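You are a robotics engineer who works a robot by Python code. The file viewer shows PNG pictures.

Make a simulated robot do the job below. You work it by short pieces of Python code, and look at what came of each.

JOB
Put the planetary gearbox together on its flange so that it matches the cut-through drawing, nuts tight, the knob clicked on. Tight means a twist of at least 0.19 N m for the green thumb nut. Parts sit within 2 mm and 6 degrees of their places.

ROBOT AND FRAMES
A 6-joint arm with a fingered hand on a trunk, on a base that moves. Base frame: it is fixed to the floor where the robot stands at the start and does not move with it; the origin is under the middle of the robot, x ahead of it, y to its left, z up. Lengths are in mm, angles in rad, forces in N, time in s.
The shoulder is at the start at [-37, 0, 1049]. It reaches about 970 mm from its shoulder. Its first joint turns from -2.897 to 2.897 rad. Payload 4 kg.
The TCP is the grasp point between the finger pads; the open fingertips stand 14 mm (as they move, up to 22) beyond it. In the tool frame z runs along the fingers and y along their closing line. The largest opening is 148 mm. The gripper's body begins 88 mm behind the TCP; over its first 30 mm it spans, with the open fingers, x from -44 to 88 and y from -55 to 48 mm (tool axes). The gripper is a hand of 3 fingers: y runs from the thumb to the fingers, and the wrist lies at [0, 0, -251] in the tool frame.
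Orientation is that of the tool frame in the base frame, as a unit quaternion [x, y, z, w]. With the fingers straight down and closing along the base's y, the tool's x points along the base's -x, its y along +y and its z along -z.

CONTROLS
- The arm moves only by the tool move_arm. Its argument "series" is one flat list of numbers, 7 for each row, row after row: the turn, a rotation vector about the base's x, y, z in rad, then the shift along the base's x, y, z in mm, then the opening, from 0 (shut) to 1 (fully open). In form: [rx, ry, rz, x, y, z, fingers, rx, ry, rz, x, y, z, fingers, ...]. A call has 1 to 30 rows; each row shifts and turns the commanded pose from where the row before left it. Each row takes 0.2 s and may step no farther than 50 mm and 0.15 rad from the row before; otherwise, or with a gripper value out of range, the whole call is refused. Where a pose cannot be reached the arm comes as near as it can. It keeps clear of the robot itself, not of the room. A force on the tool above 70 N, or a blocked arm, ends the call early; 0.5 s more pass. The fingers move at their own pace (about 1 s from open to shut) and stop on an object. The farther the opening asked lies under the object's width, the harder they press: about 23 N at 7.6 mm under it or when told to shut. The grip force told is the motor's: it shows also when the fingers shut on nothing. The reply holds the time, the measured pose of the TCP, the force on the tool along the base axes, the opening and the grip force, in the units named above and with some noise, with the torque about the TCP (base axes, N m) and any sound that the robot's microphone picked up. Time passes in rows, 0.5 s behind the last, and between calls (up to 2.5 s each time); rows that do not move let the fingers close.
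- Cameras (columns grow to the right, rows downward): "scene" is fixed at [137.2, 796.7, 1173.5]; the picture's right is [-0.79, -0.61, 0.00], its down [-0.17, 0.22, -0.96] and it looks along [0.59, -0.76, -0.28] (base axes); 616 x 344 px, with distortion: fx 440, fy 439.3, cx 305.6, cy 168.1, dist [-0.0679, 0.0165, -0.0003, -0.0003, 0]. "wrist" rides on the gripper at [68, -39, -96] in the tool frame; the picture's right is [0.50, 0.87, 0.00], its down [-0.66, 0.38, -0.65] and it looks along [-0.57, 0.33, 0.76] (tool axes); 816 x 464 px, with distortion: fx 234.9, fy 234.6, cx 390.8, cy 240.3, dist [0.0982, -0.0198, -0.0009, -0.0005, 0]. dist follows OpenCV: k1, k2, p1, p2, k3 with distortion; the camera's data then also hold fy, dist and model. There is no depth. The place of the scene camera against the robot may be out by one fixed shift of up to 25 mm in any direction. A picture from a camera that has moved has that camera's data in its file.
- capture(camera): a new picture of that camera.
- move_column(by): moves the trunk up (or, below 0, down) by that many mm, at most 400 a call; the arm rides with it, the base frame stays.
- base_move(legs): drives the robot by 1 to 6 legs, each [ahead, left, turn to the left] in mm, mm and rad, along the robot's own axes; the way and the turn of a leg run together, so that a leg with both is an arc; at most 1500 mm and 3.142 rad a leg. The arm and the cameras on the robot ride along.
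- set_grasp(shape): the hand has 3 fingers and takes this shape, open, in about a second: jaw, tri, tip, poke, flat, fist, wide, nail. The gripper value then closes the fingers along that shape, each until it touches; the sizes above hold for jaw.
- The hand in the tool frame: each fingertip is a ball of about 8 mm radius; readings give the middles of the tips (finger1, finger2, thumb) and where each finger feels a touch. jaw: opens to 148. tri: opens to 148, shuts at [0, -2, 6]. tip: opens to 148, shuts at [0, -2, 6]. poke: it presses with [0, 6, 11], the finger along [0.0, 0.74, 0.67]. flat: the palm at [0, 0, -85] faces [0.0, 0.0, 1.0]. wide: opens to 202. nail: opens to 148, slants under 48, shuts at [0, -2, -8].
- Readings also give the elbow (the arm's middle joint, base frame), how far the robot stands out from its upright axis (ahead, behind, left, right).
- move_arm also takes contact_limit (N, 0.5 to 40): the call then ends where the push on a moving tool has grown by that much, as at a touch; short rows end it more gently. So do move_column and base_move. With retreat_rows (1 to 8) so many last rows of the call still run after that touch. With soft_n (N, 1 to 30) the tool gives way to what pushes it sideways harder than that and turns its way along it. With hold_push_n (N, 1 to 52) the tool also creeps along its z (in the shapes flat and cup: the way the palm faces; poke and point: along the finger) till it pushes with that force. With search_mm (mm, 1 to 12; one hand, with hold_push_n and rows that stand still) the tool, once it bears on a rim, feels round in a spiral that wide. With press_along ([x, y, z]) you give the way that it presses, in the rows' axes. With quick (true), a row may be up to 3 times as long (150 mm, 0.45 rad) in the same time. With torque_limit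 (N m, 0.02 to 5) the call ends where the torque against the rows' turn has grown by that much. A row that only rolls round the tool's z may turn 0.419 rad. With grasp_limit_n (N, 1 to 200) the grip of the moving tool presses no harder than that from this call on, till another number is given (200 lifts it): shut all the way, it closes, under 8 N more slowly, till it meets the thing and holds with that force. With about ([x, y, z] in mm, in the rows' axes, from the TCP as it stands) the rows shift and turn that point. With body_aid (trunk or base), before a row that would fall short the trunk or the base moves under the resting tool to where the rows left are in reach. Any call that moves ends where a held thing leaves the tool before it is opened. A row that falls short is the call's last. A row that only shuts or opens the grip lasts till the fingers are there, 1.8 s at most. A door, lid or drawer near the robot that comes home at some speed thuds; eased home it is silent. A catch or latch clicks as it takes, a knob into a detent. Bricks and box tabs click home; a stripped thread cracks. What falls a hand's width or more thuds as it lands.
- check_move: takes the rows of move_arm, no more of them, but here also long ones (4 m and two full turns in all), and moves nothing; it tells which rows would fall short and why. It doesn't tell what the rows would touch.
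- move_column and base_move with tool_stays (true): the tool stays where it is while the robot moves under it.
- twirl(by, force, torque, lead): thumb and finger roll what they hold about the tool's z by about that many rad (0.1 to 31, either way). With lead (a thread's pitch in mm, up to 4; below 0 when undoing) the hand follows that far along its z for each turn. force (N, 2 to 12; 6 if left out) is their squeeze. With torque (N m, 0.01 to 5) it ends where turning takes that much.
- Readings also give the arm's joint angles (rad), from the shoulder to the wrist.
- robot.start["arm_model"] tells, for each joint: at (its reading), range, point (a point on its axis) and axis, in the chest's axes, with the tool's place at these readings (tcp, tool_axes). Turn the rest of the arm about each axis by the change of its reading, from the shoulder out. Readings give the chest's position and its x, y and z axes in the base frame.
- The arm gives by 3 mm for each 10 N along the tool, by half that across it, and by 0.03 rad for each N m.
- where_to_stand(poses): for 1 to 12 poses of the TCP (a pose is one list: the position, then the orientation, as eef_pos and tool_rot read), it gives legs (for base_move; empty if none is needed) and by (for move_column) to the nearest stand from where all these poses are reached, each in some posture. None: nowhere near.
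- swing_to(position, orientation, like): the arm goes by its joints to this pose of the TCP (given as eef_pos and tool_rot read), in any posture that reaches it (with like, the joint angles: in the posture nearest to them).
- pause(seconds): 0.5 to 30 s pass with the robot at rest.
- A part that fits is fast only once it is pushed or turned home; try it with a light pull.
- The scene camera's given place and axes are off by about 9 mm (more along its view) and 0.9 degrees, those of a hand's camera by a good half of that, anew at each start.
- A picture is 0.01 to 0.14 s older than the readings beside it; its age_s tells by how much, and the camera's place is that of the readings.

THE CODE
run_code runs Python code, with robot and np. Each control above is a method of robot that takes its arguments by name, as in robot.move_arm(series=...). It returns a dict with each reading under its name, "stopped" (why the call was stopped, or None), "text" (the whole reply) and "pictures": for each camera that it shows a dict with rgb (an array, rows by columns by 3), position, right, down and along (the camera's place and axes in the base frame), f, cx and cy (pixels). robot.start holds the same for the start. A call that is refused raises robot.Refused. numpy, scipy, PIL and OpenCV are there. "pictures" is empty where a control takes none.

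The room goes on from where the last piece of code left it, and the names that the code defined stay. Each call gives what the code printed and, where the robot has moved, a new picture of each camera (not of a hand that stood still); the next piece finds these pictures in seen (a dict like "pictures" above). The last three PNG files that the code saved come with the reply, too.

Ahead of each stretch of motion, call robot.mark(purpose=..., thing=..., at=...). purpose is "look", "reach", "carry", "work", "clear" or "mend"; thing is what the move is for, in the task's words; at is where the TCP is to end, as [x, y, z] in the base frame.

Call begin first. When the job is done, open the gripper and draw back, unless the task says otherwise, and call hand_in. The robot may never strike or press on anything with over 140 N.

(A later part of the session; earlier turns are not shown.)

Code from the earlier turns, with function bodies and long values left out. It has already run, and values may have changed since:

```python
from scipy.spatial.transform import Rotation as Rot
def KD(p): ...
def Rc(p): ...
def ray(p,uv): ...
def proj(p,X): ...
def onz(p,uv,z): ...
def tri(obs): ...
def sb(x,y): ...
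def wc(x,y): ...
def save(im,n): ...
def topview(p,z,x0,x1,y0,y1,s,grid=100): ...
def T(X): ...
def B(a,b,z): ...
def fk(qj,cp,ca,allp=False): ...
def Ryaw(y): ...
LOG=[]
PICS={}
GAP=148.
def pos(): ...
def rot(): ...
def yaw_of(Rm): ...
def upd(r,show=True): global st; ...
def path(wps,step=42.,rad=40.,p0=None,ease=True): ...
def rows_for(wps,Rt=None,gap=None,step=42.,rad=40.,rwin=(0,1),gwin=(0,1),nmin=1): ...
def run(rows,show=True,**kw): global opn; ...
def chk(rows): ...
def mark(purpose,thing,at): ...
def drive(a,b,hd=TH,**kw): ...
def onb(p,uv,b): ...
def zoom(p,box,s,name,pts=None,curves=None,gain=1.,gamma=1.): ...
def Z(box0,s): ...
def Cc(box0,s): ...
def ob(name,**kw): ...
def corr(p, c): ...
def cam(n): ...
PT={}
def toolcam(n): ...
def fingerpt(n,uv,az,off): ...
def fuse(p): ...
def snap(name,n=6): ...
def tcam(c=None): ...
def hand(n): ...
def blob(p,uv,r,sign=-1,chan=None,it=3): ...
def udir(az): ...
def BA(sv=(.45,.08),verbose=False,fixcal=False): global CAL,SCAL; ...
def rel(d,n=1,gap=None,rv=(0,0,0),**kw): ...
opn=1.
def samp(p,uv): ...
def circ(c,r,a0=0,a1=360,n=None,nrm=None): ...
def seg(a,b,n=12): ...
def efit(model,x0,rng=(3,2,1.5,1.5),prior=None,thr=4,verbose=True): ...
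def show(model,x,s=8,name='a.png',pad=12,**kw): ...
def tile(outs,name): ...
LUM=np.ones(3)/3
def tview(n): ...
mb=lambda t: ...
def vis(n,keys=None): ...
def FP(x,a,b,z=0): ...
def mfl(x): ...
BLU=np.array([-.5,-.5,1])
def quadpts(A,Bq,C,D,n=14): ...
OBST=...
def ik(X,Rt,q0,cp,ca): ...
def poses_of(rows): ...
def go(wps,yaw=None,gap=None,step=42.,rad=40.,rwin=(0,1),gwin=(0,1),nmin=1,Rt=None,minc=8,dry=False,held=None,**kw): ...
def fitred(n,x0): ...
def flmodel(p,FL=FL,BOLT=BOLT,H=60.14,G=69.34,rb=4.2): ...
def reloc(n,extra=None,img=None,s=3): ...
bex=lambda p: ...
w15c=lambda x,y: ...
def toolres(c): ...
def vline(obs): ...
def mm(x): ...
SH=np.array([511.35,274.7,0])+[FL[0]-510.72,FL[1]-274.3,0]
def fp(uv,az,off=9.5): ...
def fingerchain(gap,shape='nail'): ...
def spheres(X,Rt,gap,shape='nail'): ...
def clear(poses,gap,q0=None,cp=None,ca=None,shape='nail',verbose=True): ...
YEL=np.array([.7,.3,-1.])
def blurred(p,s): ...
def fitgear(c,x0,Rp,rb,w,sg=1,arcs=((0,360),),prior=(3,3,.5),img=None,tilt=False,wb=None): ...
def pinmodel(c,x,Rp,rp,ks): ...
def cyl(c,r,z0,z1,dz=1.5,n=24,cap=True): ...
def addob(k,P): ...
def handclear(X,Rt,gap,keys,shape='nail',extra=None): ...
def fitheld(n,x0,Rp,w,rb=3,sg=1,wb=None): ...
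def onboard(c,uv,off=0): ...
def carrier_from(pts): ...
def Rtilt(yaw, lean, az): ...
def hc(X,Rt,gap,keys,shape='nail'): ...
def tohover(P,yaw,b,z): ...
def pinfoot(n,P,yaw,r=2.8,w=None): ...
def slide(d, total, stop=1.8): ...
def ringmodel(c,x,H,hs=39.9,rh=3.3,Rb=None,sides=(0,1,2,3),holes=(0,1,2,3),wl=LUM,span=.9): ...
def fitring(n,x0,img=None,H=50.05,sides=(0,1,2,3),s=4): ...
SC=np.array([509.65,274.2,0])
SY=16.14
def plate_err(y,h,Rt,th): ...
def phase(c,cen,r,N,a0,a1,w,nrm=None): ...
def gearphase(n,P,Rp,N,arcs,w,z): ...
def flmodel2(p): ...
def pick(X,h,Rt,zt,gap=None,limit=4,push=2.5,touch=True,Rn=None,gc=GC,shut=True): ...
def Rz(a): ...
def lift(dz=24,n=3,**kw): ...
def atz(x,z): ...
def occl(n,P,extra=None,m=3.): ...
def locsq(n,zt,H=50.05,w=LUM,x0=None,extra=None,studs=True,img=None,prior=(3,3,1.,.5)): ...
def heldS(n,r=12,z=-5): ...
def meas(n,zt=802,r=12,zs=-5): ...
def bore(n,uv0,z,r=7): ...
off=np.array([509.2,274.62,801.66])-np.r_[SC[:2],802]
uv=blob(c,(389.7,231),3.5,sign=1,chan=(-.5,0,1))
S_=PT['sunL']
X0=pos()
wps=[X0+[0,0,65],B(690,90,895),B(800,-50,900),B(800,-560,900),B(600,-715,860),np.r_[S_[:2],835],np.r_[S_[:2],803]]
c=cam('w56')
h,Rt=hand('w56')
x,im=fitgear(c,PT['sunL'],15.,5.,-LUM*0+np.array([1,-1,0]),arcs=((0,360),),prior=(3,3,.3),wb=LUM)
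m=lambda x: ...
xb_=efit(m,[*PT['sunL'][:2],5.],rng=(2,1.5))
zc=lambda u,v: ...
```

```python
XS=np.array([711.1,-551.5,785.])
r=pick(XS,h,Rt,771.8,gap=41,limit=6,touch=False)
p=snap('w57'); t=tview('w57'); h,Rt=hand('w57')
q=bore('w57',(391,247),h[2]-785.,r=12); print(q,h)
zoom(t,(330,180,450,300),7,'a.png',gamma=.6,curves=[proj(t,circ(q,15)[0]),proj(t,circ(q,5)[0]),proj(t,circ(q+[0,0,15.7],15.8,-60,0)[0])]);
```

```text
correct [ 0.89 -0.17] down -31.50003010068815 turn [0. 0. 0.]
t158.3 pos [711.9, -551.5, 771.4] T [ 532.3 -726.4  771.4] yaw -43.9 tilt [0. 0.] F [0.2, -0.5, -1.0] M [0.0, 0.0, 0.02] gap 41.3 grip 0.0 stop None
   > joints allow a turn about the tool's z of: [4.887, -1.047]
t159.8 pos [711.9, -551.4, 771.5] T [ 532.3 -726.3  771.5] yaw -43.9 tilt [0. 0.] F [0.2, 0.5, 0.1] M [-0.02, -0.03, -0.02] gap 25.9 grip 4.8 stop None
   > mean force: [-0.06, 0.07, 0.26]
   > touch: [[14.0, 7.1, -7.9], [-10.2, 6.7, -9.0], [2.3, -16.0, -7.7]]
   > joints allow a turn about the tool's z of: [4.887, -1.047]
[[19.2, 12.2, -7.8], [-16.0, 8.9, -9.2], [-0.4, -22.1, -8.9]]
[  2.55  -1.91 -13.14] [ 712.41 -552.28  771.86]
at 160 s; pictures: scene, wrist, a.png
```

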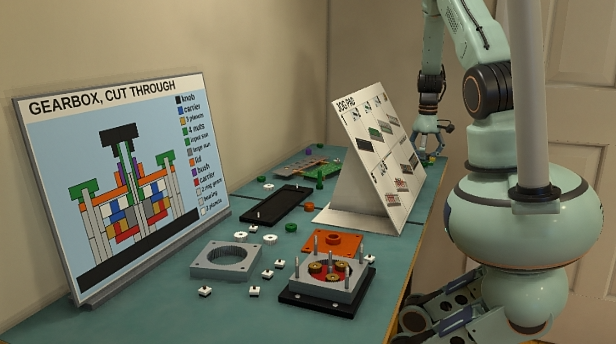

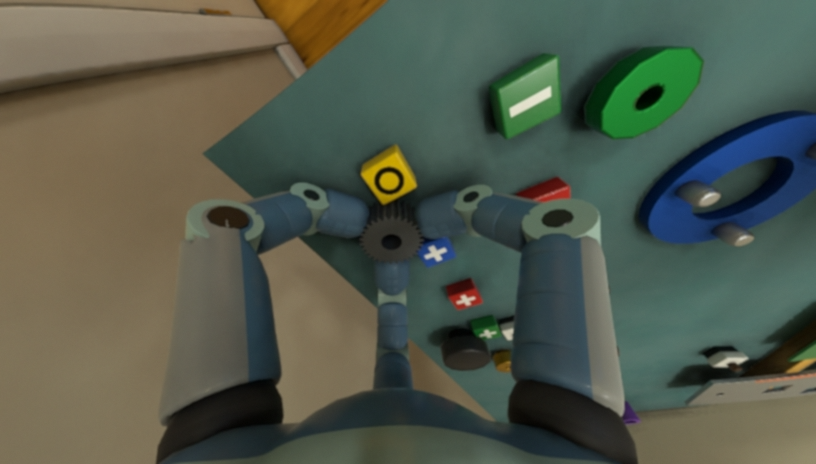

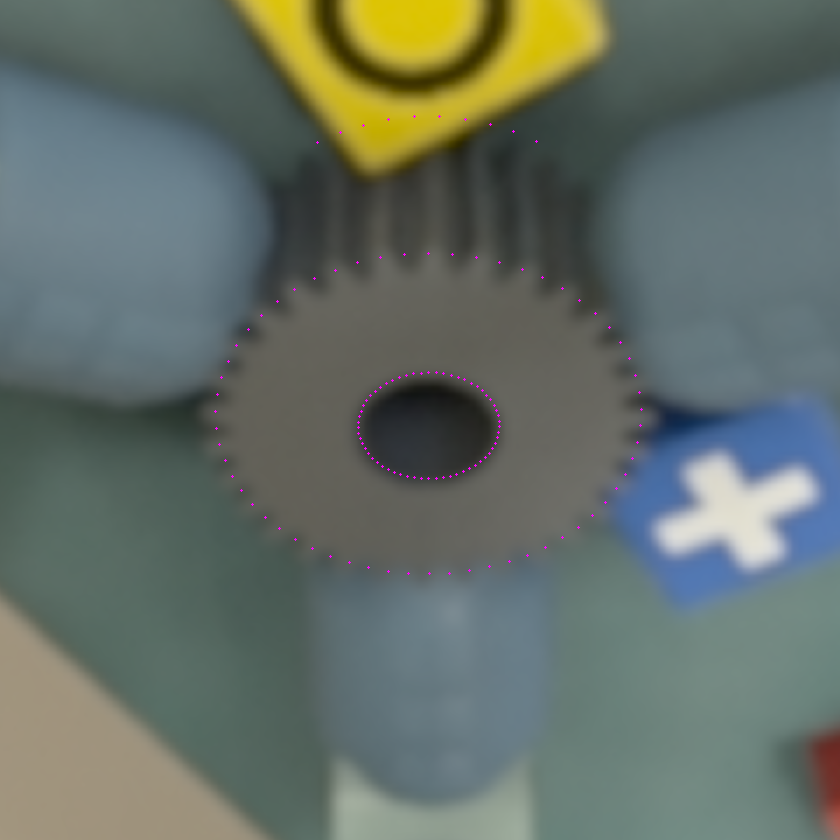

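```python
PL=[np.array([535.0,279.8]),np.array([491.6,291.5]),np.array([503.2,249.3])]
addob('planets',np.vstack([cyl(p_,11.3,796,805.4) for p_ in PL]))
ringtop=np.array([[*(SC[:2]+u*udir(SY)[:2]+v*udir(SY+90)[:2]),802] for u in np.arange(-50,50.1,1.5) for v in np.arange(-50,50.1,1.5) if np.hypot(u,v)>35])
addob('ring',ringtop)
bq=np.array([2.3,-1.6,0])
for yw in (-77,-75,-74,-73,-72,-71,43,44,45,46,47,160,166,76,-104):
    R_=Ryaw(yw); print(yw,[handclear(np.r_[SH[:2],z]-R_@bq,R_,27,['studs','planets','ring']) for z in (806,800)])
```

```text
-77 [{'studs': -3.2, 'planets': 4.4, 'ring': 5.4}, {'studs': -3.9, 'planets': 1.4, 'ring': -0.1}]
-75 [{'studs': -1.6, 'planets': 4.5, 'ring': 5.4}, {'studs': -2.0, 'planets': 1.4, 'ring': -0.2}]
-74 [{'studs': -0.7, 'planets': 4.2, 'ring': 5.4}, {'studs': -1.1, 'planets': 1.0, 'ring': -0.2}]
-73 [{'studs': 0.2, 'planets': 3.9, 'ring': 5.4}, {'studs': -0.1, 'planets': 0.7, 'ring': -0.2}]
-72 [{'studs': -0.3, 'planets': 3.6, 'ring': 5.4}, {'studs': -0.3, 'planets': 0.3, 'ring': -0.1}]
-71 [{'studs': -1.3, 'planets': 3.4, 'ring': 5.5}, {'studs': -1.3, 'planets': -0.0, 'ring': -0.1}]
43 [{'studs': -1.1, 'planets': 3.0, 'ring': 5.3}, {'studs': -1.1, 'planets': -0.5, 'ring': -0.3}]
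44 [{'studs': -0.2, 'planets': 3.2, 'ring': 5.3}, {'studs': -0.2, 'planets': -0.2, 'ring': -0.3}]
45 [{'studs': 0.7, 'planets': 3.5, 'ring': 5.4}, {'studs': 0.4, 'planets': 0.2, 'ring': -0.2}]
46 [{'studs': -0.1, 'planets': 3.4, 'ring': 5.4}, {'studs': -0.5, 'planets': -0.0, 'ring': -0.2}]
47 [{'studs': -1.0, 'planets': 3.1, 'ring': 5.5}, {'studs': -1.5, 'planets': -0.3, 'ring': -0.2}]
160 [{'studs': -1.2, 'planets': 2.8, 'ring': 5.4}, {'studs': -1.9, 'planets': -0.8, 'ring': -0.2}]
166 [{'studs': 4.1, 'planets': 4.0, 'ring': 5.3}, {'studs': 3.8, 'planets': 0.8, 'ring': -0.3}]
76 [{'studs': 4.1, 'planets': -0.4, 'ring': 5.4}, {'studs': 3.8, 'planets': -6.3, 'ring': -0.2}]
-104 [{'studs': 4.1, 'planets': -0.4, 'ring': 5.4}, {'studs': 3.8, 'planets': -6.4, 'ring': -0.2}]
at 160 s; pictures: none, as the robot has not moved
```

```python
SPIN=[None]
def rows_for(wps,Rt=None,gap=None,step=42.,rad=40.,rwin=(0,1),gwin=(0,1),nmin=1):
    pts,s=path(wps,step,rad); L=s[-1]; R0_=rot()
    sp=0. if Rt is None else ((yaw_of(Rt)-yaw_of(R0_)+180)%360-180)
    if SPIN[0] is not None and sp*SPIN[0]<0: sp+=360*np.sign(SPIN[0])
    rv=np.zeros(3) if Rt is None else Rot.from_matrix(Rz(-sp)@Rt@R0_.T).as_rotvec()
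    tot=np.hypot(np.radians(sp),np.linalg.norm(rv))
    o1=opn if gap is None else gap/GAP
    n=max(nmin,1)
    while True:
        w=np.ones(n)
        if n>=3: w[0]=.5;w[-1]=.4
        if n>=6: w[0]=.35;w[1]=.75;w[-2]=.65;w[-1]=.25
        f=np.r_[0,np.cumsum(w)]/w.sum()
        fr=np.clip((f-rwin[0])/(rwin[1]-rwin[0]),0,1)
        if np.diff(f).max()*L<=step and np.diff(fr).max()*tot<=.146: break
        n+=1
    Pp=np.stack([np.interp(f*L,s,pts[:,k]) for k in range(3)],1)
    fg=np.clip((f-gwin[0])/(gwin[1]-gwin[0]),0,1)
    Rs=[Rz(sp*u)@Rot.from_rotvec(rv*u).as_matrix() for u in fr]
    dr=np.array([Rot.from_matrix(b@a.T).as_rotvec() for a,b in zip(Rs[:-1],Rs[1:])])
    rows=np.c_[dr,np.diff(Pp,axis=0),(opn+(o1-opn)*fg)[1:]]
    return rows,o1
X0=pos(); R_=Ryaw(166); tgt=np.r_[SH[:2],862]-R_@bq
wps=[X0+[0,0,60],B(640,-700,880),B(810,-560,900),B(810,-50,900),B(660,100,895),tgt+[0,0,20],tgt]
SPIN[0]=1
go(wps,yaw=166,rwin=(.06,.95),held=27,dry=True,step=48)
```

```text
ik err 0.0 q [-1.15  0.53  0.    1.77 -0.23  0.78 -2.88] {'drawing': (32.4, 'finger', 20), 'studs': (33.9, 'finger', 30), 'shaft': (29.6, 'finger', 30)}
NOT RUN 31 rows 29.6 every row is in reach
at 160 s; pictures: scene, wrist
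```

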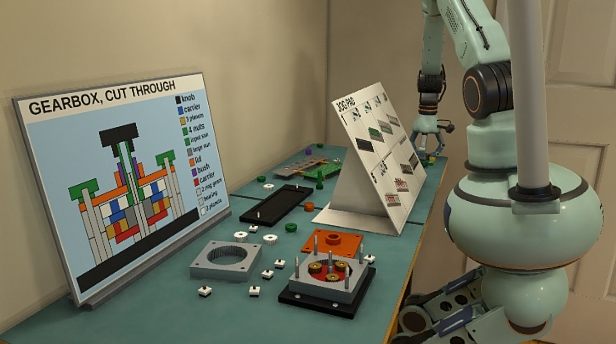

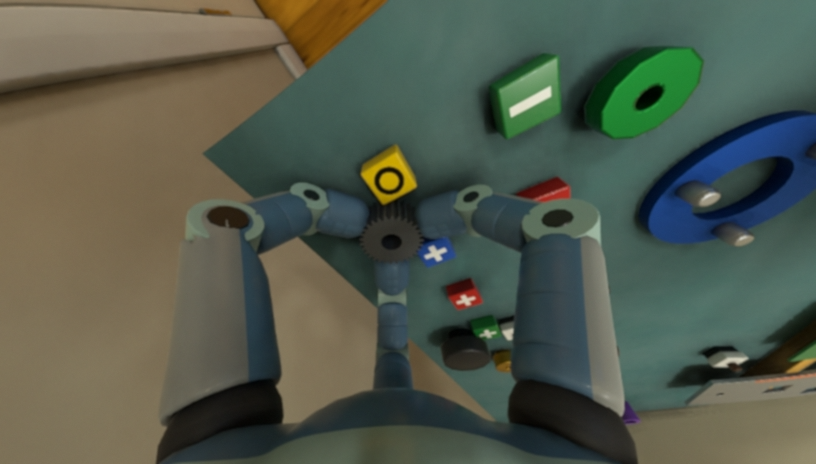

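```python
tgt=np.r_[SH[:2],843]-R_@bq
mark('carry','large sun',np.r_[tgt[:2],800])
wps=[X0+[0,0,60],B(640,-700,880),B(810,-560,900),B(810,-50,900),B(660,100,895),tgt+[0,0,35],tgt]
go(wps,yaw=166,rwin=(.06,.93),held=27,step=48); SPIN[0]=None
e,Rt,ib=meas('w58',r=17); t=tview('w58')
m=lambda x:[(t,circ([x[0],x[1],-13.2],x[2],n=40),-LUM)]
q=efit(m,[2.5,-1.9,4.95],rng=(3,2,1.5)); o=show(m,q,8,None,pad=40,gamma=.6)
print('hand',e,'sun',e+Rt@[q[0],q[1],0])
tile([ib,o],'a.png')
# shaft relative to the ring's outline, from the earlier views
for n in ('w50','w51','w55'):
    xr,_=locsq(n,802,extra=heldS(n),studs=False,prior=(3,3,3,.5)); c=cam(n); off=xr[:3]-np.r_[SC[:2],802]
    uv=blob(c,proj(c,np.r_[SH[:2],836]+off)[0],4,sign=1); print(n,onz(c,uv,836+off[2])[0]-xr[:3])
```

```text
ik err 0.0 q [-1.14  0.56  0.    1.78 -0.24  0.74 -2.87] {'drawing': (30.0, 'finger', 20), 'studs': (18.0, 'finger', 30), 'shaft': (14.5, 'finger', 30), 'planets': (37.7, 'finger', 30), 'ring': (40.9, 'finger', 30)}
t166.9 pos [507.7, 272.6, 843.3] T [563.2 122.1 843.3] yaw 165.7 tilt [-0.01 -0.11] F [-0.4, -0.4, -0.5] M [0.01, 0.02, -0.03] gap 25.4 grip 6.1 stop None
   > touch: [[13.3, 6.2, -8.3], [-10.6, 5.5, -8.9], [1.1, -17.1, -8.5]]
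   > joints allow a turn about the tool's z of: [5.76, 0.0]
fit [510.25 274.75 802.43  16.15] n [40, 15, 16] med px 0.10
fit [ 1.24 -2.36  4.98] n [40] med px 0.09
hand [-2.73 -1.71 41.12] sun [-0.95  0.27 41.11]
fit [508.41 274.83 802.84  16.19] n [24, 12, 17, 40] med px 0.01
w50 [ 0.44 -0.76 34.  ]
fit [509.84 274.88 801.97  16.18] n [20, 20, 23, 31] med px 0.01
w51 [ 0.52 -0.77 34.  ]
fit [509.2  274.62 801.66  16.13] n [22, 21, 24, 23] med px 0.01
w55 [ 0.   -0.33 34.  ]
at 167 s; pictures: scene, wrist, a.png
```

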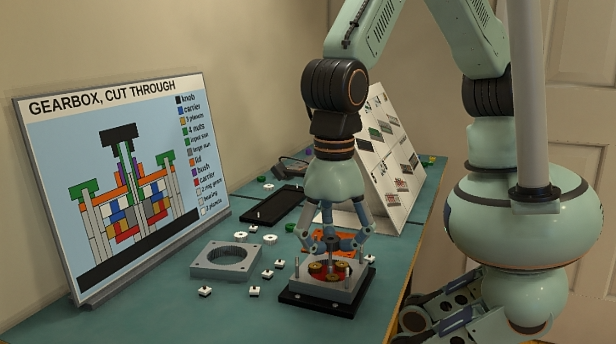

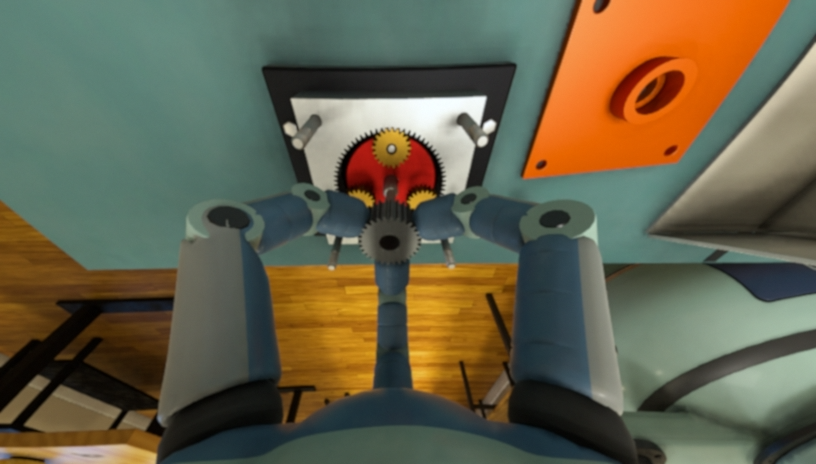

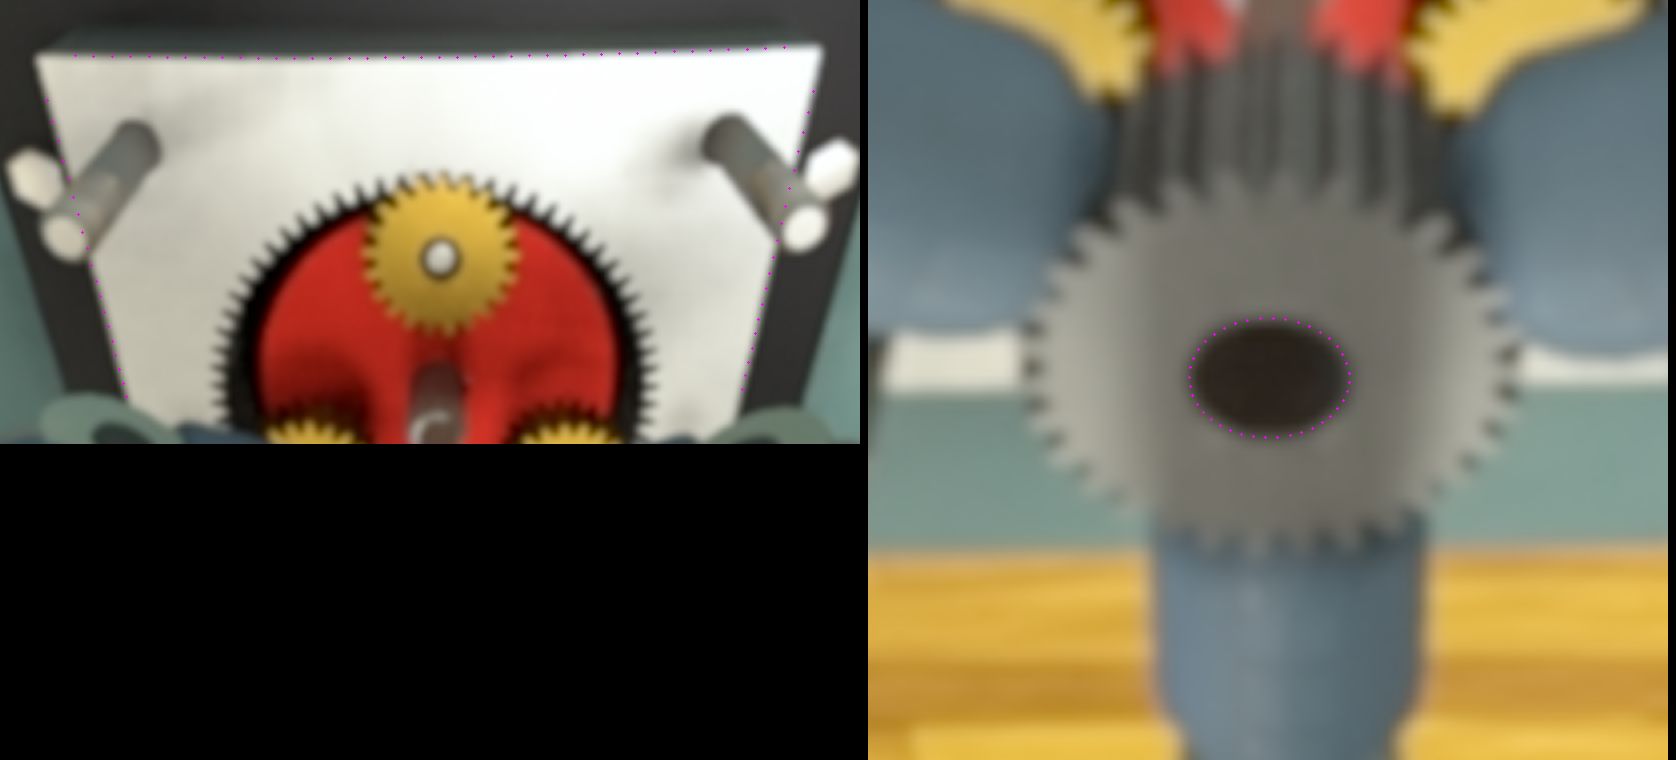

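```python
d=np.array([1.05,-.55])
run([[0,0,0,*d,-2.5,0],[0,0,0,0,0,-2,0],[0,0,0,0,0,-2,0]]+[[0,0,0,0,0,-5,0]]*4+[[0,0,0,0,0,-2,0]],contact_limit=2.)
def heldc(n,z,r0,x0,w=-LUM,a0=0,a1=360,pad=40):
    t=tview(n); m=lambda x:[(t,circ([x[0],x[1],z],x[2],a0,a1,n=40),w)]
    q=efit(m,[*x0[:2],r0],rng=(3,2,1.5),prior=(5,5,.15)); return q,show(m,q,7,None,pad=pad,gamma=.6)
e,Rt,ib=meas('w59',r=17); q,o=heldc('w59',-13.2,4.95,q)
print('hand',e,'sun',e+Rt@[q[0],q[1],0]); tile([ib,o],'a.png');
```

```text
t168.9 pos [509.9, 273.7, 814.5] T [565.6 122.5 814.5] yaw 165.7 tilt [-0.01 -0.11] F [0.4, 0.3, -0.6] M [0.03, 0.01, -0.01] gap 25.4 grip 5.5 stop None
   > touch: [[12.7, 5.2, -8.3], [-11.0, 5.0, -9.8], [0.8, -17.6, -8.1]]
   > joints allow a turn about the tool's z of: [5.76, -0.175]
fit [510.63 275.22 802.38  16.18] n [40, 16, 21, 17] med px 0.10
fit [ 1.21 -2.28  5.1 ] n [36] med px 0.09
hand [-1.12 -1.96 12.26] sun [ 0.62 -0.04 12.26]
at 169 s; pictures: scene, wrist, a.png
```

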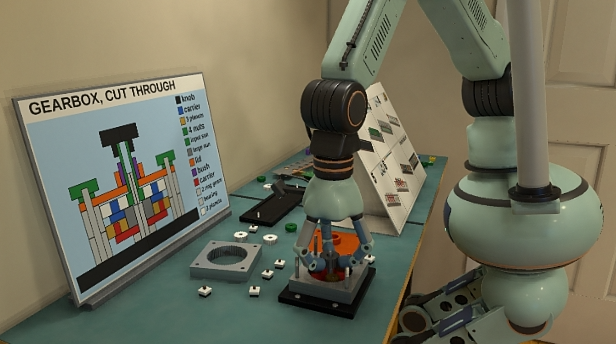

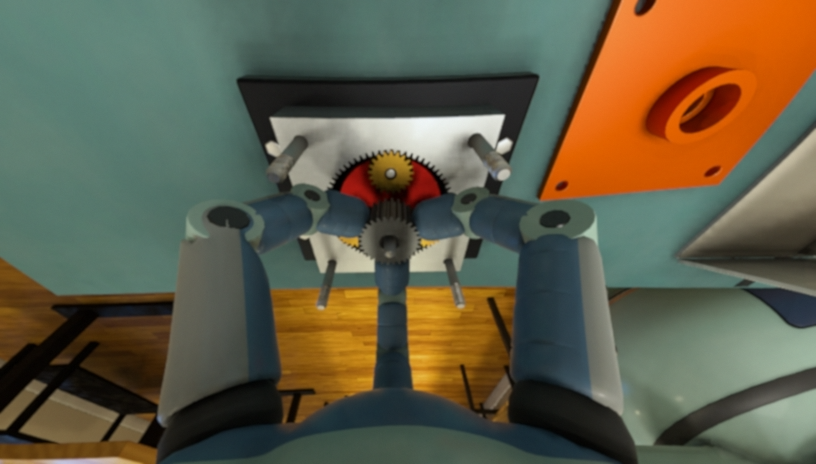

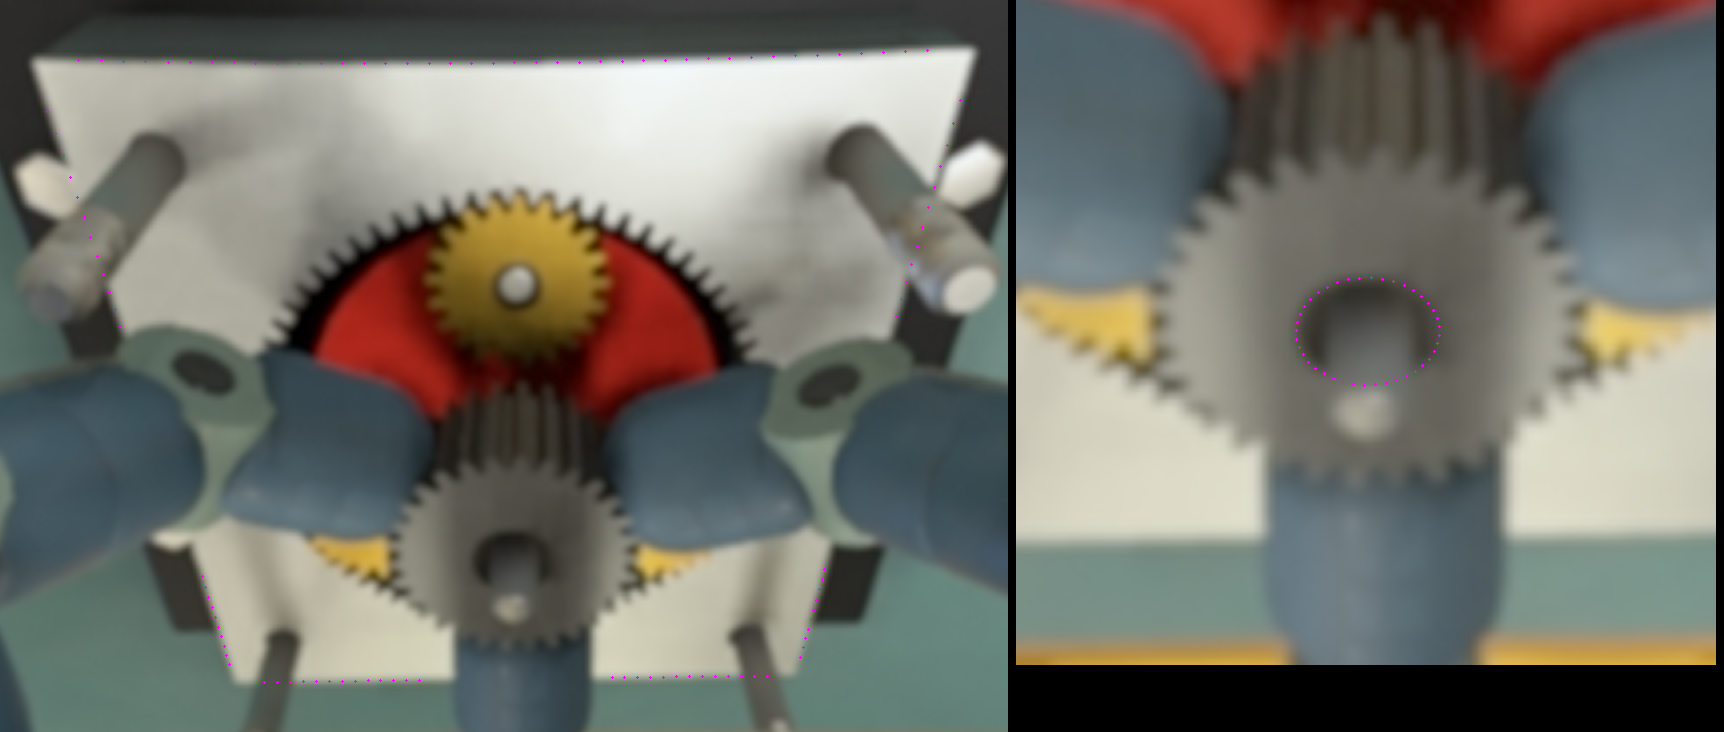

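```python
run([[0,0,0,-.4,-.1,-1.3,0]]+[[0,0,0,0,0,-z_,0] for z_ in (1.3,1.3,1.5,1.5,1.3,1.3,1.5,1.5,1.3,1.2)],contact_limit=2.5)
e,Rt,ib=meas('w60',r=17); q,o=heldc('w60',-13.2,4.95,q)
print('hand',e,'sun',e+Rt@[q[0],q[1],0]); tile([ib,o],'a.png');
```

```text
t171.7 pos [507.9, 272.5, 800.7] T [563.3 121.9 800.7] yaw 165.7 tilt [-0.01 -0.11] F [-1.3, -0.1, -0.8] M [-0.01, 0.0, 0.0] gap 24.6 grip 6.0 stop stopped in row 11: the force on the tool changed by as much as was asked; the commanded pose now lies on the row's line, as far along as the tool got
   > touch: [[12.7, 6.2, -7.6], [-10.3, 5.3, -7.6], [0.5, -16.9, -8.2]]
   > joints allow a turn about the tool's z of: [5.76, -0.175]
   > stopped in row 11: the force on the tool changed by as much as was asked; the commanded pose now lies on the row's line, as far along as the tool got
fit [509.   274.68 802.5   16.18] n [40, 16, 22, 17] med px 0.09
fit [ 1.73 -2.61  5.05] n [33] med px 0.12
hand [-1.77 -2.3  -1.6 ] sun [ 0.54 -0.19 -1.6 ]
at 172 s; pictures: scene, wrist, a.png
```

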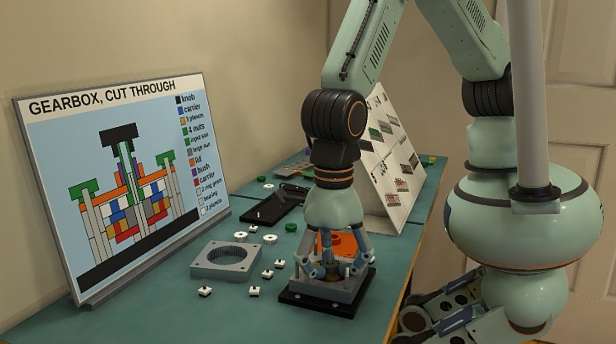

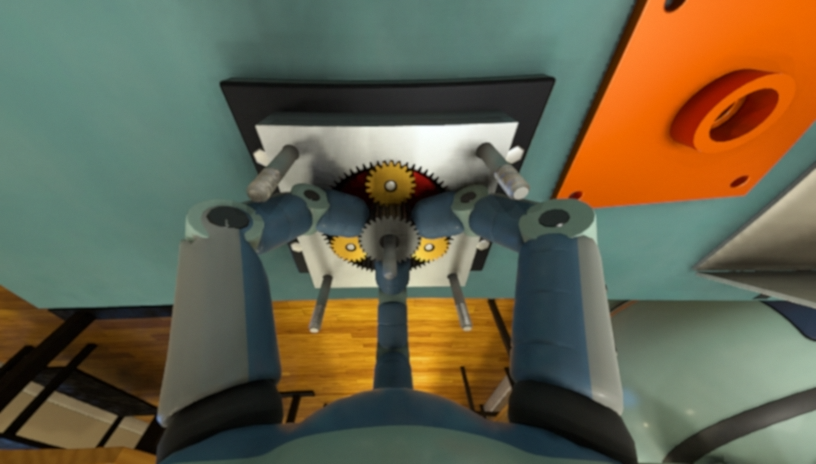

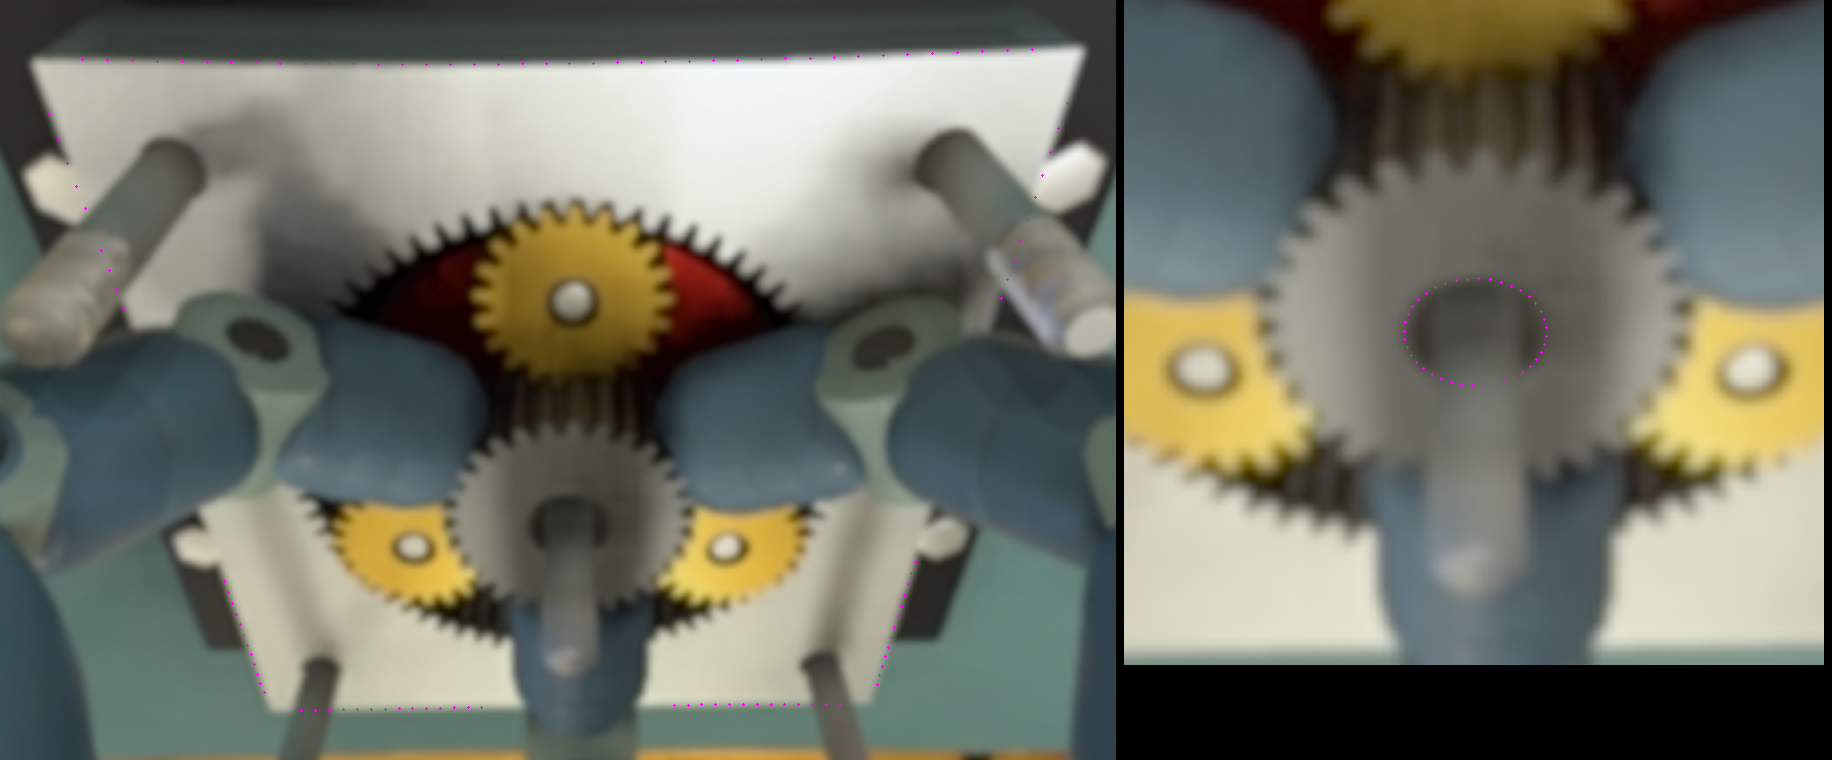

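```python
mark('clear','large sun',pos()+[0,0,2.5])
run([[0,0,0,0,0,.5,33/GAP],[0,0,0,0,0,2,33/GAP]])
e,Rt,ib=meas('w61',r=17); c=cam('w61'); h,_=hand('w61'); ro=h-e
m=lambda x:[(c,circ([x[0],x[1],x[2]],4.95,16-120,16+120,n=40),-LUM*-1)]
xs=efit(m,[ro[0]+.3,ro[1]-.3,ro[2]+9.2],rng=(3,2,1.5),prior=(.3,.3,4)); print('sun top over ring',xs-ro)
o=show(m,xs,7,None,pad=40,gamma=.6); tile([ib,o],'a.png');
```

```text
t173.1 pos [508.1, 274.2, 802.7] T [564.  123.5 802.7] yaw 165.7 tilt [-0.01 -0.11] F [0.0, 0.1, -0.7] M [0.01, 0.0, 0.0] gap 31.9 grip 0.0 stop None
   > joints allow a turn about the tool's z of: [5.76, -0.175]
fit [509.49 275.78 801.7   16.15] n [40, 16, 23, 17] med px 0.10
fit [509.64 275.64 812.05] n [21] med px 0.41
sun top over ring [ 0.15 -0.14 10.35]
at 173 s; pictures: scene, wrist, a.png
```

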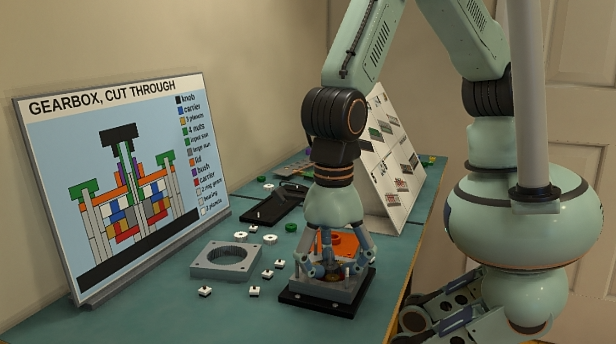

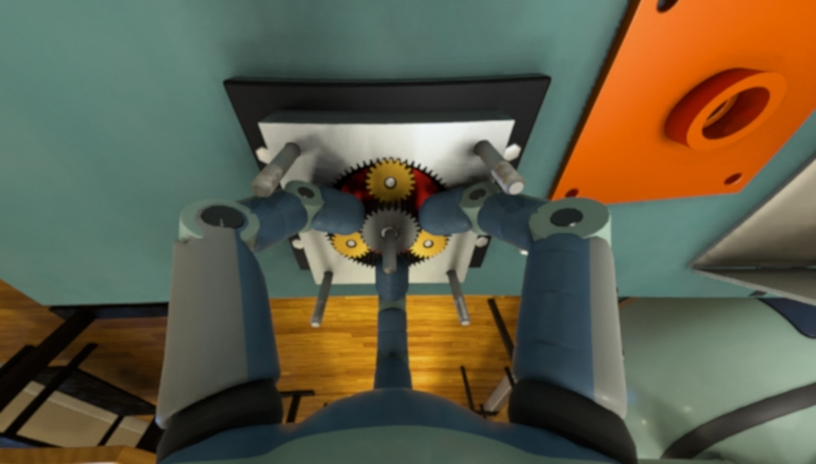

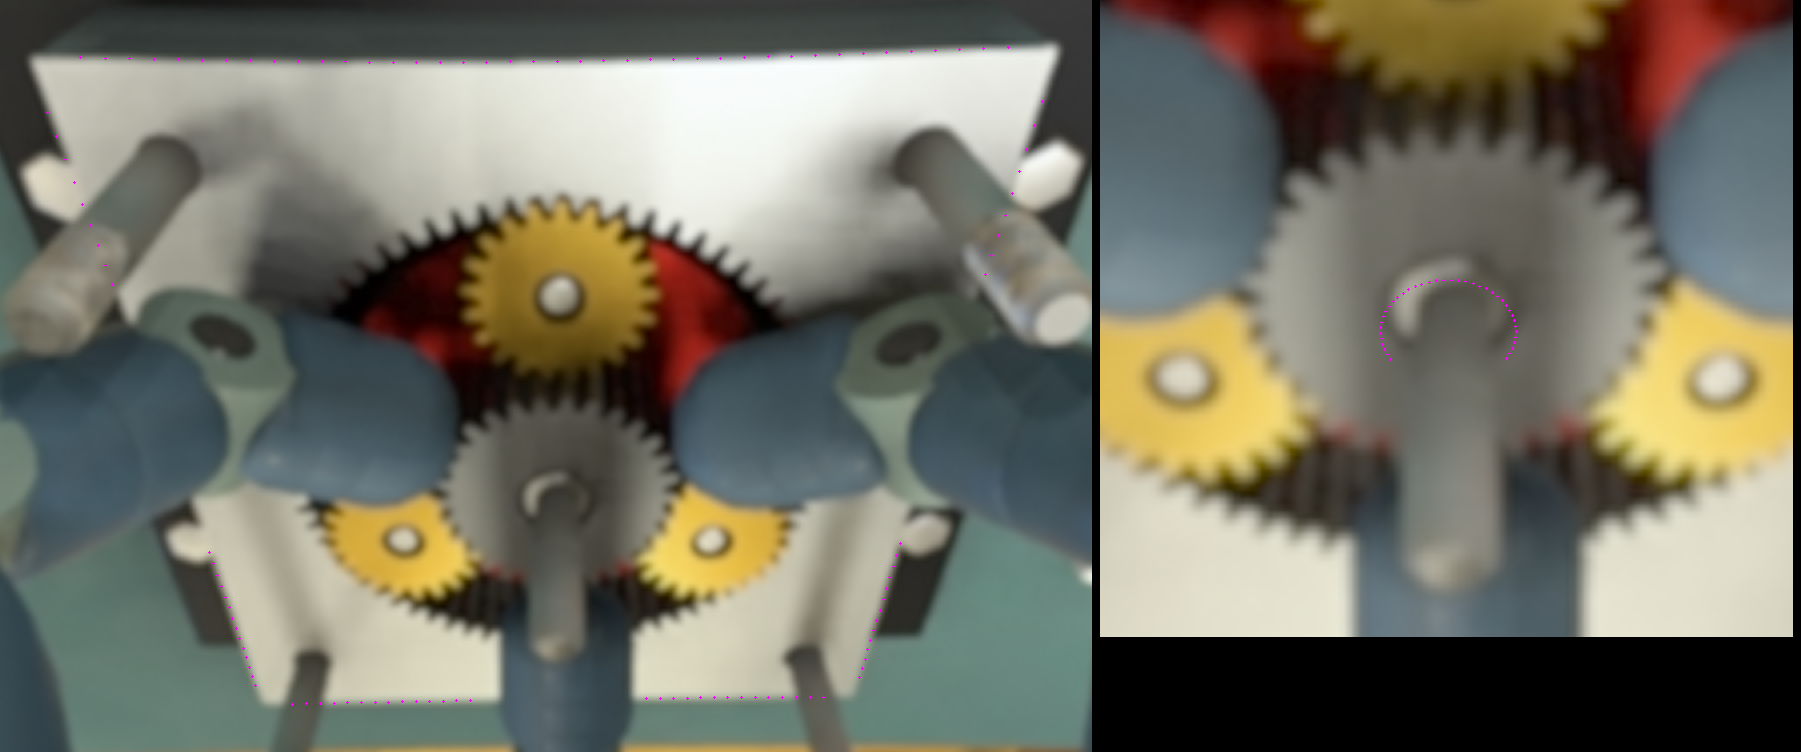

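```python
def bluemodel(c,x,zt=775.):
    # x: cx,cy,yaw(base),Ro,Ri,rp,pin r,pin top z
    o=[(c,circ([x[0],x[1],zt],x[3],n=60),-BLU),(c,circ([x[0],x[1],zt],x[4],n=40),None)]
    for k in range(3): o.append((c,circ(np.r_[x[:2]+x[5]*udir(x[2]+120*k)[:2],x[7]],x[6],n=16),-LUM))
    return o
cb=B(587.5,-587,0)
outs=[]
for n in ('w56','w57'):
    c=cam(n); outs.append(show(lambda x:bluemodel(c,x),np.r_[cb[:2],11,30,15,22.5,2.7,784],5,None,gamma=.7))
tile(outs,'a.png')
print([n for n in PICS if n.startswith('w') and 20<proj(cam(n),np.r_[cb[:2],775])[0][0]<800 and 20<proj(cam(n),np.r_[cb[:2],775])[0][1]<380 and np.linalg.norm(cam(n)['position']-np.r_[cb[:2],775])<260])
```

```text
['w3', 'w4', 'w5', 'w6', 'w7', 'w8', 'w9', 'w10', 'w56', 'w57']
at 173 s; pictures: none, as the robot has not moved
```

```python
outs=[]
for n in ('w56','w57'):
    c=cam(n); outs.append(show(lambda x:bluemodel(c,x),np.r_[cb[:2],11,30,15,22.5,2.7,784],4,None,gamma=.7))
tile(outs,'a.png')
```

```text
at 173 s; pictures: a.png
```

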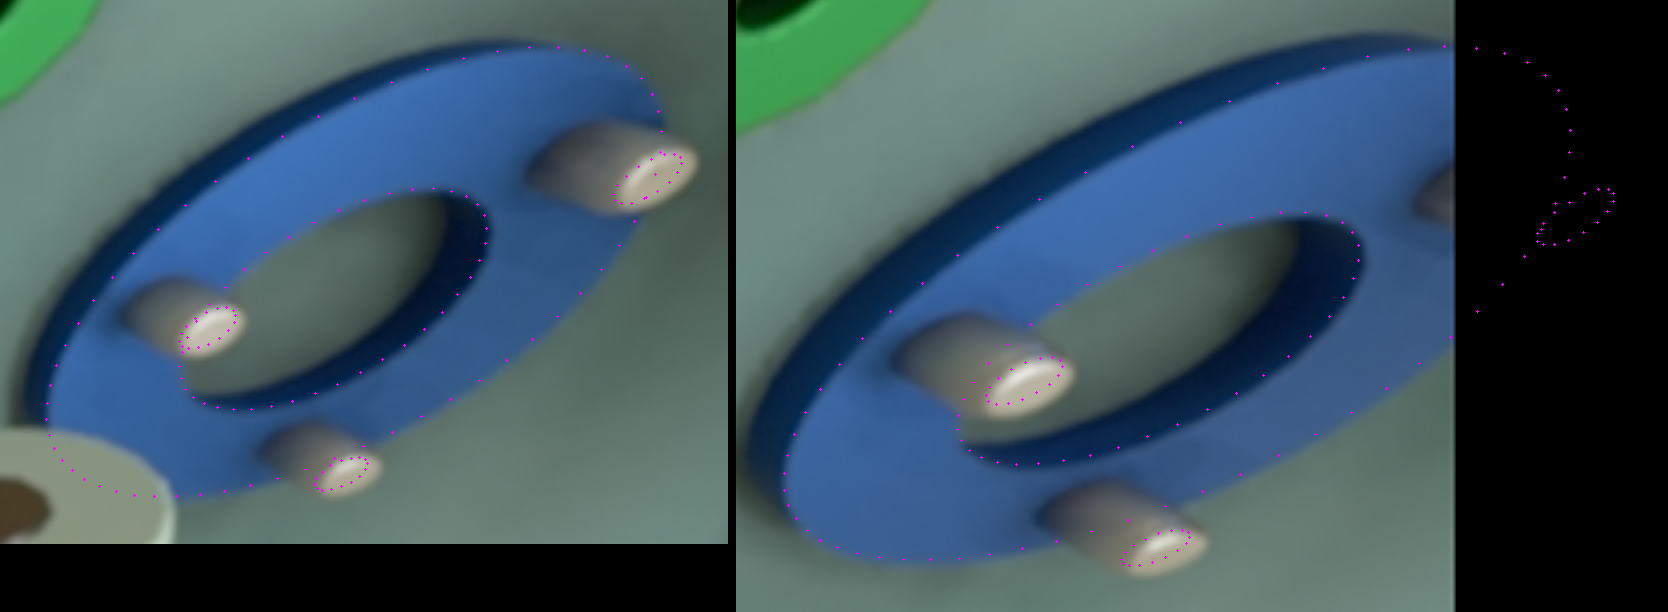

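```python
for l in LOG:
    if l.get('shape')=='nail' and 40<l['finger_gap']<80: print(l['time'],l['eef_pos'][2],l['finger_gap'],l['grasp_force'],l['fingertips'], [s for s in l['text'].split('\n') if s.startswith('touch')])
for g in (52,60,66): print(g,handclear(np.r_[cb[:2],776],Ryaw(-19),g,['card','cardbase','fin']))
print(T(OBST['cardbase']).min(0),T(OBST['cardbase']).max(0),T(OBST['fin']).min(0),T(OBST['fin']).max(0))
```

```text
15.6 794.8 68.9 0.1 [[30.8, 17.8, -3.3], [-31.0, 17.8, -3.1], [-0.3, -47.6, 5.6]] []
40.4 811.6 63.5 0.1 [[35.5, 20.0, 0.9], [-35.3, 20.4, 1.5], [0.1, -39.3, 1.2]] []
42.4 778.0 60.0 0.1 [[32.8, 18.8, -1.2], [-32.1, 18.7, -1.3], [-0.6, -38.1, -0.9]] []
43.3 777.5 55.0 3.1 [[30.3, 16.7, -3.4], [-30.4, 17.5, -4.0], [0.8, -35.0, -2.5]] ['touch: [[25.0, 14.4, -1.7], [-24.7, 14.3, -2.2], [-0.3, -29.9, 0.7]]']
44.5 809.1 55.8 3.4 [[30.3, 16.7, -3.4], [-30.4, 17.5, -4.0], [0.8, -35.0, -2.5]] ['touch: [[25.0, 14.1, -2.0], [-25.8, 13.8, -1.9], [-0.6, -30.4, 0.4]]']
46.2 885.7 55.7 3.0 [[30.3, 16.7, -3.4], [-30.4, 17.5, -4.0], [0.8, -35.0, -2.5]] ['touch: [[26.0, 13.9, -2.7], [-25.6, 13.8, -1.9], [-0.5, -29.7, -0.6]]']
49.3 863.3 55.7 2.4 [[30.3, 16.7, -3.4], [-30.4, 17.5, -4.0], [0.8, -35.0, -2.5]] ['touch: [[24.3, 14.7, -2.9], [-26.6, 13.8, -1.7], [-1.4, -29.6, -1.1]]']
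51.5 822.5 55.7 3.1 [[30.3, 16.7, -3.4], [-30.4, 17.5, -4.0], [0.8, -35.0, -2.5]] ['touch: [[23.8, 14.0, -3.0], [-25.5, 13.9, -2.6], [-1.5, -29.8, -1.1]]']
53.6 804.9 55.7 2.8 [[30.3, 16.7, -3.4], [-30.4, 17.5, -4.0], [0.8, -35.0, -2.5]] ['touch: [[24.1, 14.1, -2.3], [-25.4, 13.8, -1.6], [-1.4, -28.8, -1.3]]']
55.5 797.4 55.9 2.8 [[30.3, 16.7, -3.4], [-30.3, 16.6, -3.3], [-0.8, -35.1, -2.3]] ['touch: [[23.7, 14.7, -2.7], [-25.8, 14.6, -0.3], [-0.2, -28.0, -0.5]]']
57.0 831.2 60.5 0.1 [[32.7, 18.9, -1.1], [-33.0, 19.8, 0.3], [0.0, -37.4, 0.0]] []
57.9 903.8 49.2 0.1 [[25.7, 14.4, -7.9], [-26.8, 15.4, -7.4], [-0.1, -31.9, -8.1]] []
59.7 903.3 40.2 0.0 [[24.6, 13.9, -8.0], [-23.5, 13.8, -8.7], [0.0, -29.3, -9.0]] []
156.5 802.8 40.4 0.1 [[25.0, 13.0, -7.7], [-25.4, 14.6, -8.2], [0.0, -29.8, -8.2]] []
158.3 771.4 41.3 0.0 [[23.4, 14.3, -7.0], [-23.4, 14.7, -7.3], [-0.1, -27.7, -8.3]] []
52 {'card': 20.0, 'cardbase': 16.2, 'fin': 203.7}
60 {'card': 20.0, 'cardbase': 14.2, 'fin': 203.2}
66 {'card': 20.0, 'cardbase': 11.7, 'fin': 203.1}
[ 497. -524.  771.] [ 700.  -103.7  771. ] [ 510. -314.  772.] [ 690. -314.  960.]
at 173 s; pictures: none, as the robot has not moved
```

```python
X0=pos(); tgt=np.r_[cb[:2],803]
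mark('reach','blue carrier',np.r_[cb[:2],777])
wps=[X0+[0,0,75],B(690,90,898),B(800,-50,900),B(800,-560,900),B(640,-640,870),B(590,-598,840),tgt]
SPIN[0]=-1
go(wps,yaw=-19,gap=58,rwin=(.08,.8),gwin=(.3,.7),step=48,minc=2); SPIN[0]=None
p=snap('w62'); c=cam('w62'); h,Rt=hand('w62')
mb=lambda x:bluemodel(c,np.r_[x[:3],30,15,22.5,2.8,784.3],775.)
show(mb,np.r_[cb[:2],11],7,'a.png',gamma=.7);
```

```text
ik err 0.0 q [ 0.8   0.33  0.    2.35  0.38  0.36 -2.11] {'card': (5.1, 'finger', 30), 'cardbase': (35.0, 'finger', 32), 'drawing': (42.1, 'finger', 10), 'studs': (3.8, 'finger', 0), 'shaft': (12.0, 'finger', 0), 'planets': (13.2, 'finger', 0), 'ring': (13.9, 'finger', 0)}
t180.6 pos [725.7, -402.5, 799.9] T [ 586.6 -586.9  799.9] yaw -19.1 tilt [-0.07  0.25] F [0.3, 0.1, -0.3] M [0.04, 0.02, 0.0] gap 57.2 grip 0.1 stop None
   > joints allow a turn about the tool's z of: [5.061, -0.873]
at 181 s; pictures: scene, wrist, a.png
```

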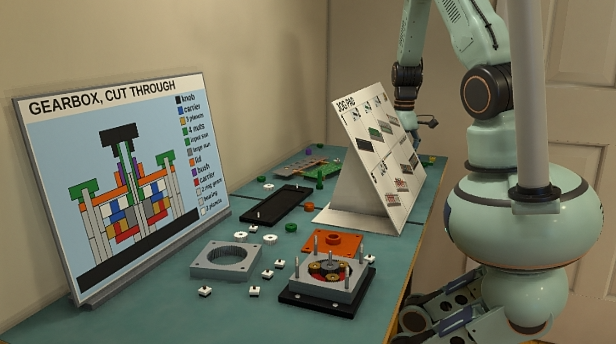

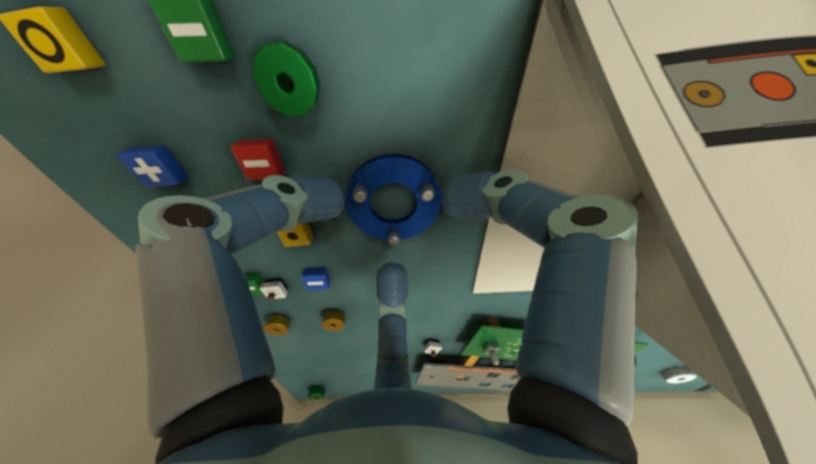

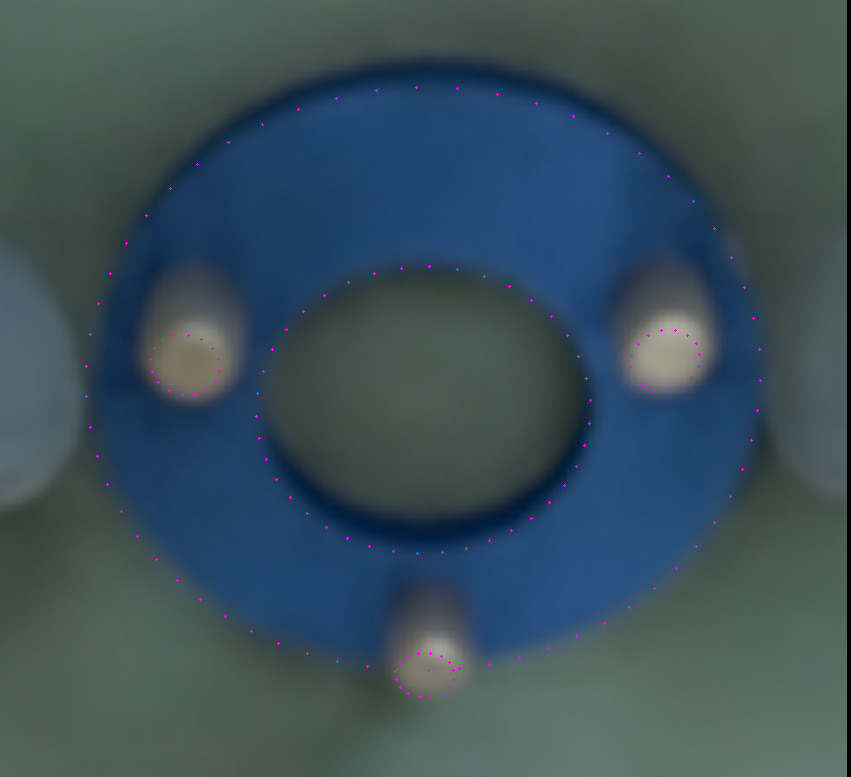

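```python
def bluem(c,x,tilt=False,arcs=((0,360),),pins=True):
    nr=x[4:6] if tilt else None
    o=[(c,circ(x[:3],30,a0,a1,nrm=nr),-BLU) for a0,a1 in arcs]
    return o
def bfit(n,x0):
    c=cam(n); a=yaw_of(hand(n)[1])+210   # base azimuth of the camera
    m=lambda x:[(c,circ(x[:3],30,a+85,a+275,n=40),-BLU),(c,circ(x[:3],30,a-70,a+70,n=30),-LUM),(c,circ(x[:3],x[3],a-75,a+75,n=30),BLU)]
    x=efit(m,x0,rng=(3,2,1.5),thr=3); return x,m
x,m=bfit('w62',[*cb[:2],775,15]); print(T(x[:3]),x[3]); 
pp=[]
for k in range(3):
    P_=np.r_[x[:2]+22.5*udir(11+120*k)[:2],x[2]]
    mm=lambda y:[(c,circ([y[0],y[1],x[2]],y[2],191-100,191+100,n=24),BLU)]
    y=efit(mm,[*P_[:2],3.7],rng=(2.5,1.5),thr=2,prior=(3,3,.3)); d_=y[:2]-x[:2]; print(k,np.hypot(*d_),np.degrees(np.arctan2(d_[1],d_[0]))-120*k,y[2]); pp.append(y)
zoom(c,(335,145,455,255),8,'a.png',gamma=.7,curves=[proj(c,P) for _,(P,_t),_w in m(x)]+[proj(c,circ([y[0],y[1],x[2]],y[2],n=24)[0]) for y in pp]+[proj(c,circ([y[0],y[1],x[2]+9],2.8,n=24)[0]) for y in pp]); print(h,yaw_of(Rt))
```

```text
fit [ 726.5  -401.96  774.27   14.92] n [37, 20, 30] med px 0.09
[ 587.6 -586.6  774.3] 14.92059652488594
fit [ 748.77 -397.38    3.86] n [24] med px 0.07
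0 22.727719424563123 11.615631837634032 3.855937880914982
fit [ 711.93 -384.68    4.16] n [24] med px 0.11
1 22.60404619158514 10.15387477579344 4.163319684301191
fit [ 719.66 -423.38    4.12] n [24] med px 0.09
2 22.493383811585947 -347.7277960039344 4.116545477760843
[ 725.87 -403.27  800.97] -19.098432114700906
at 181 s; pictures: a.png
```

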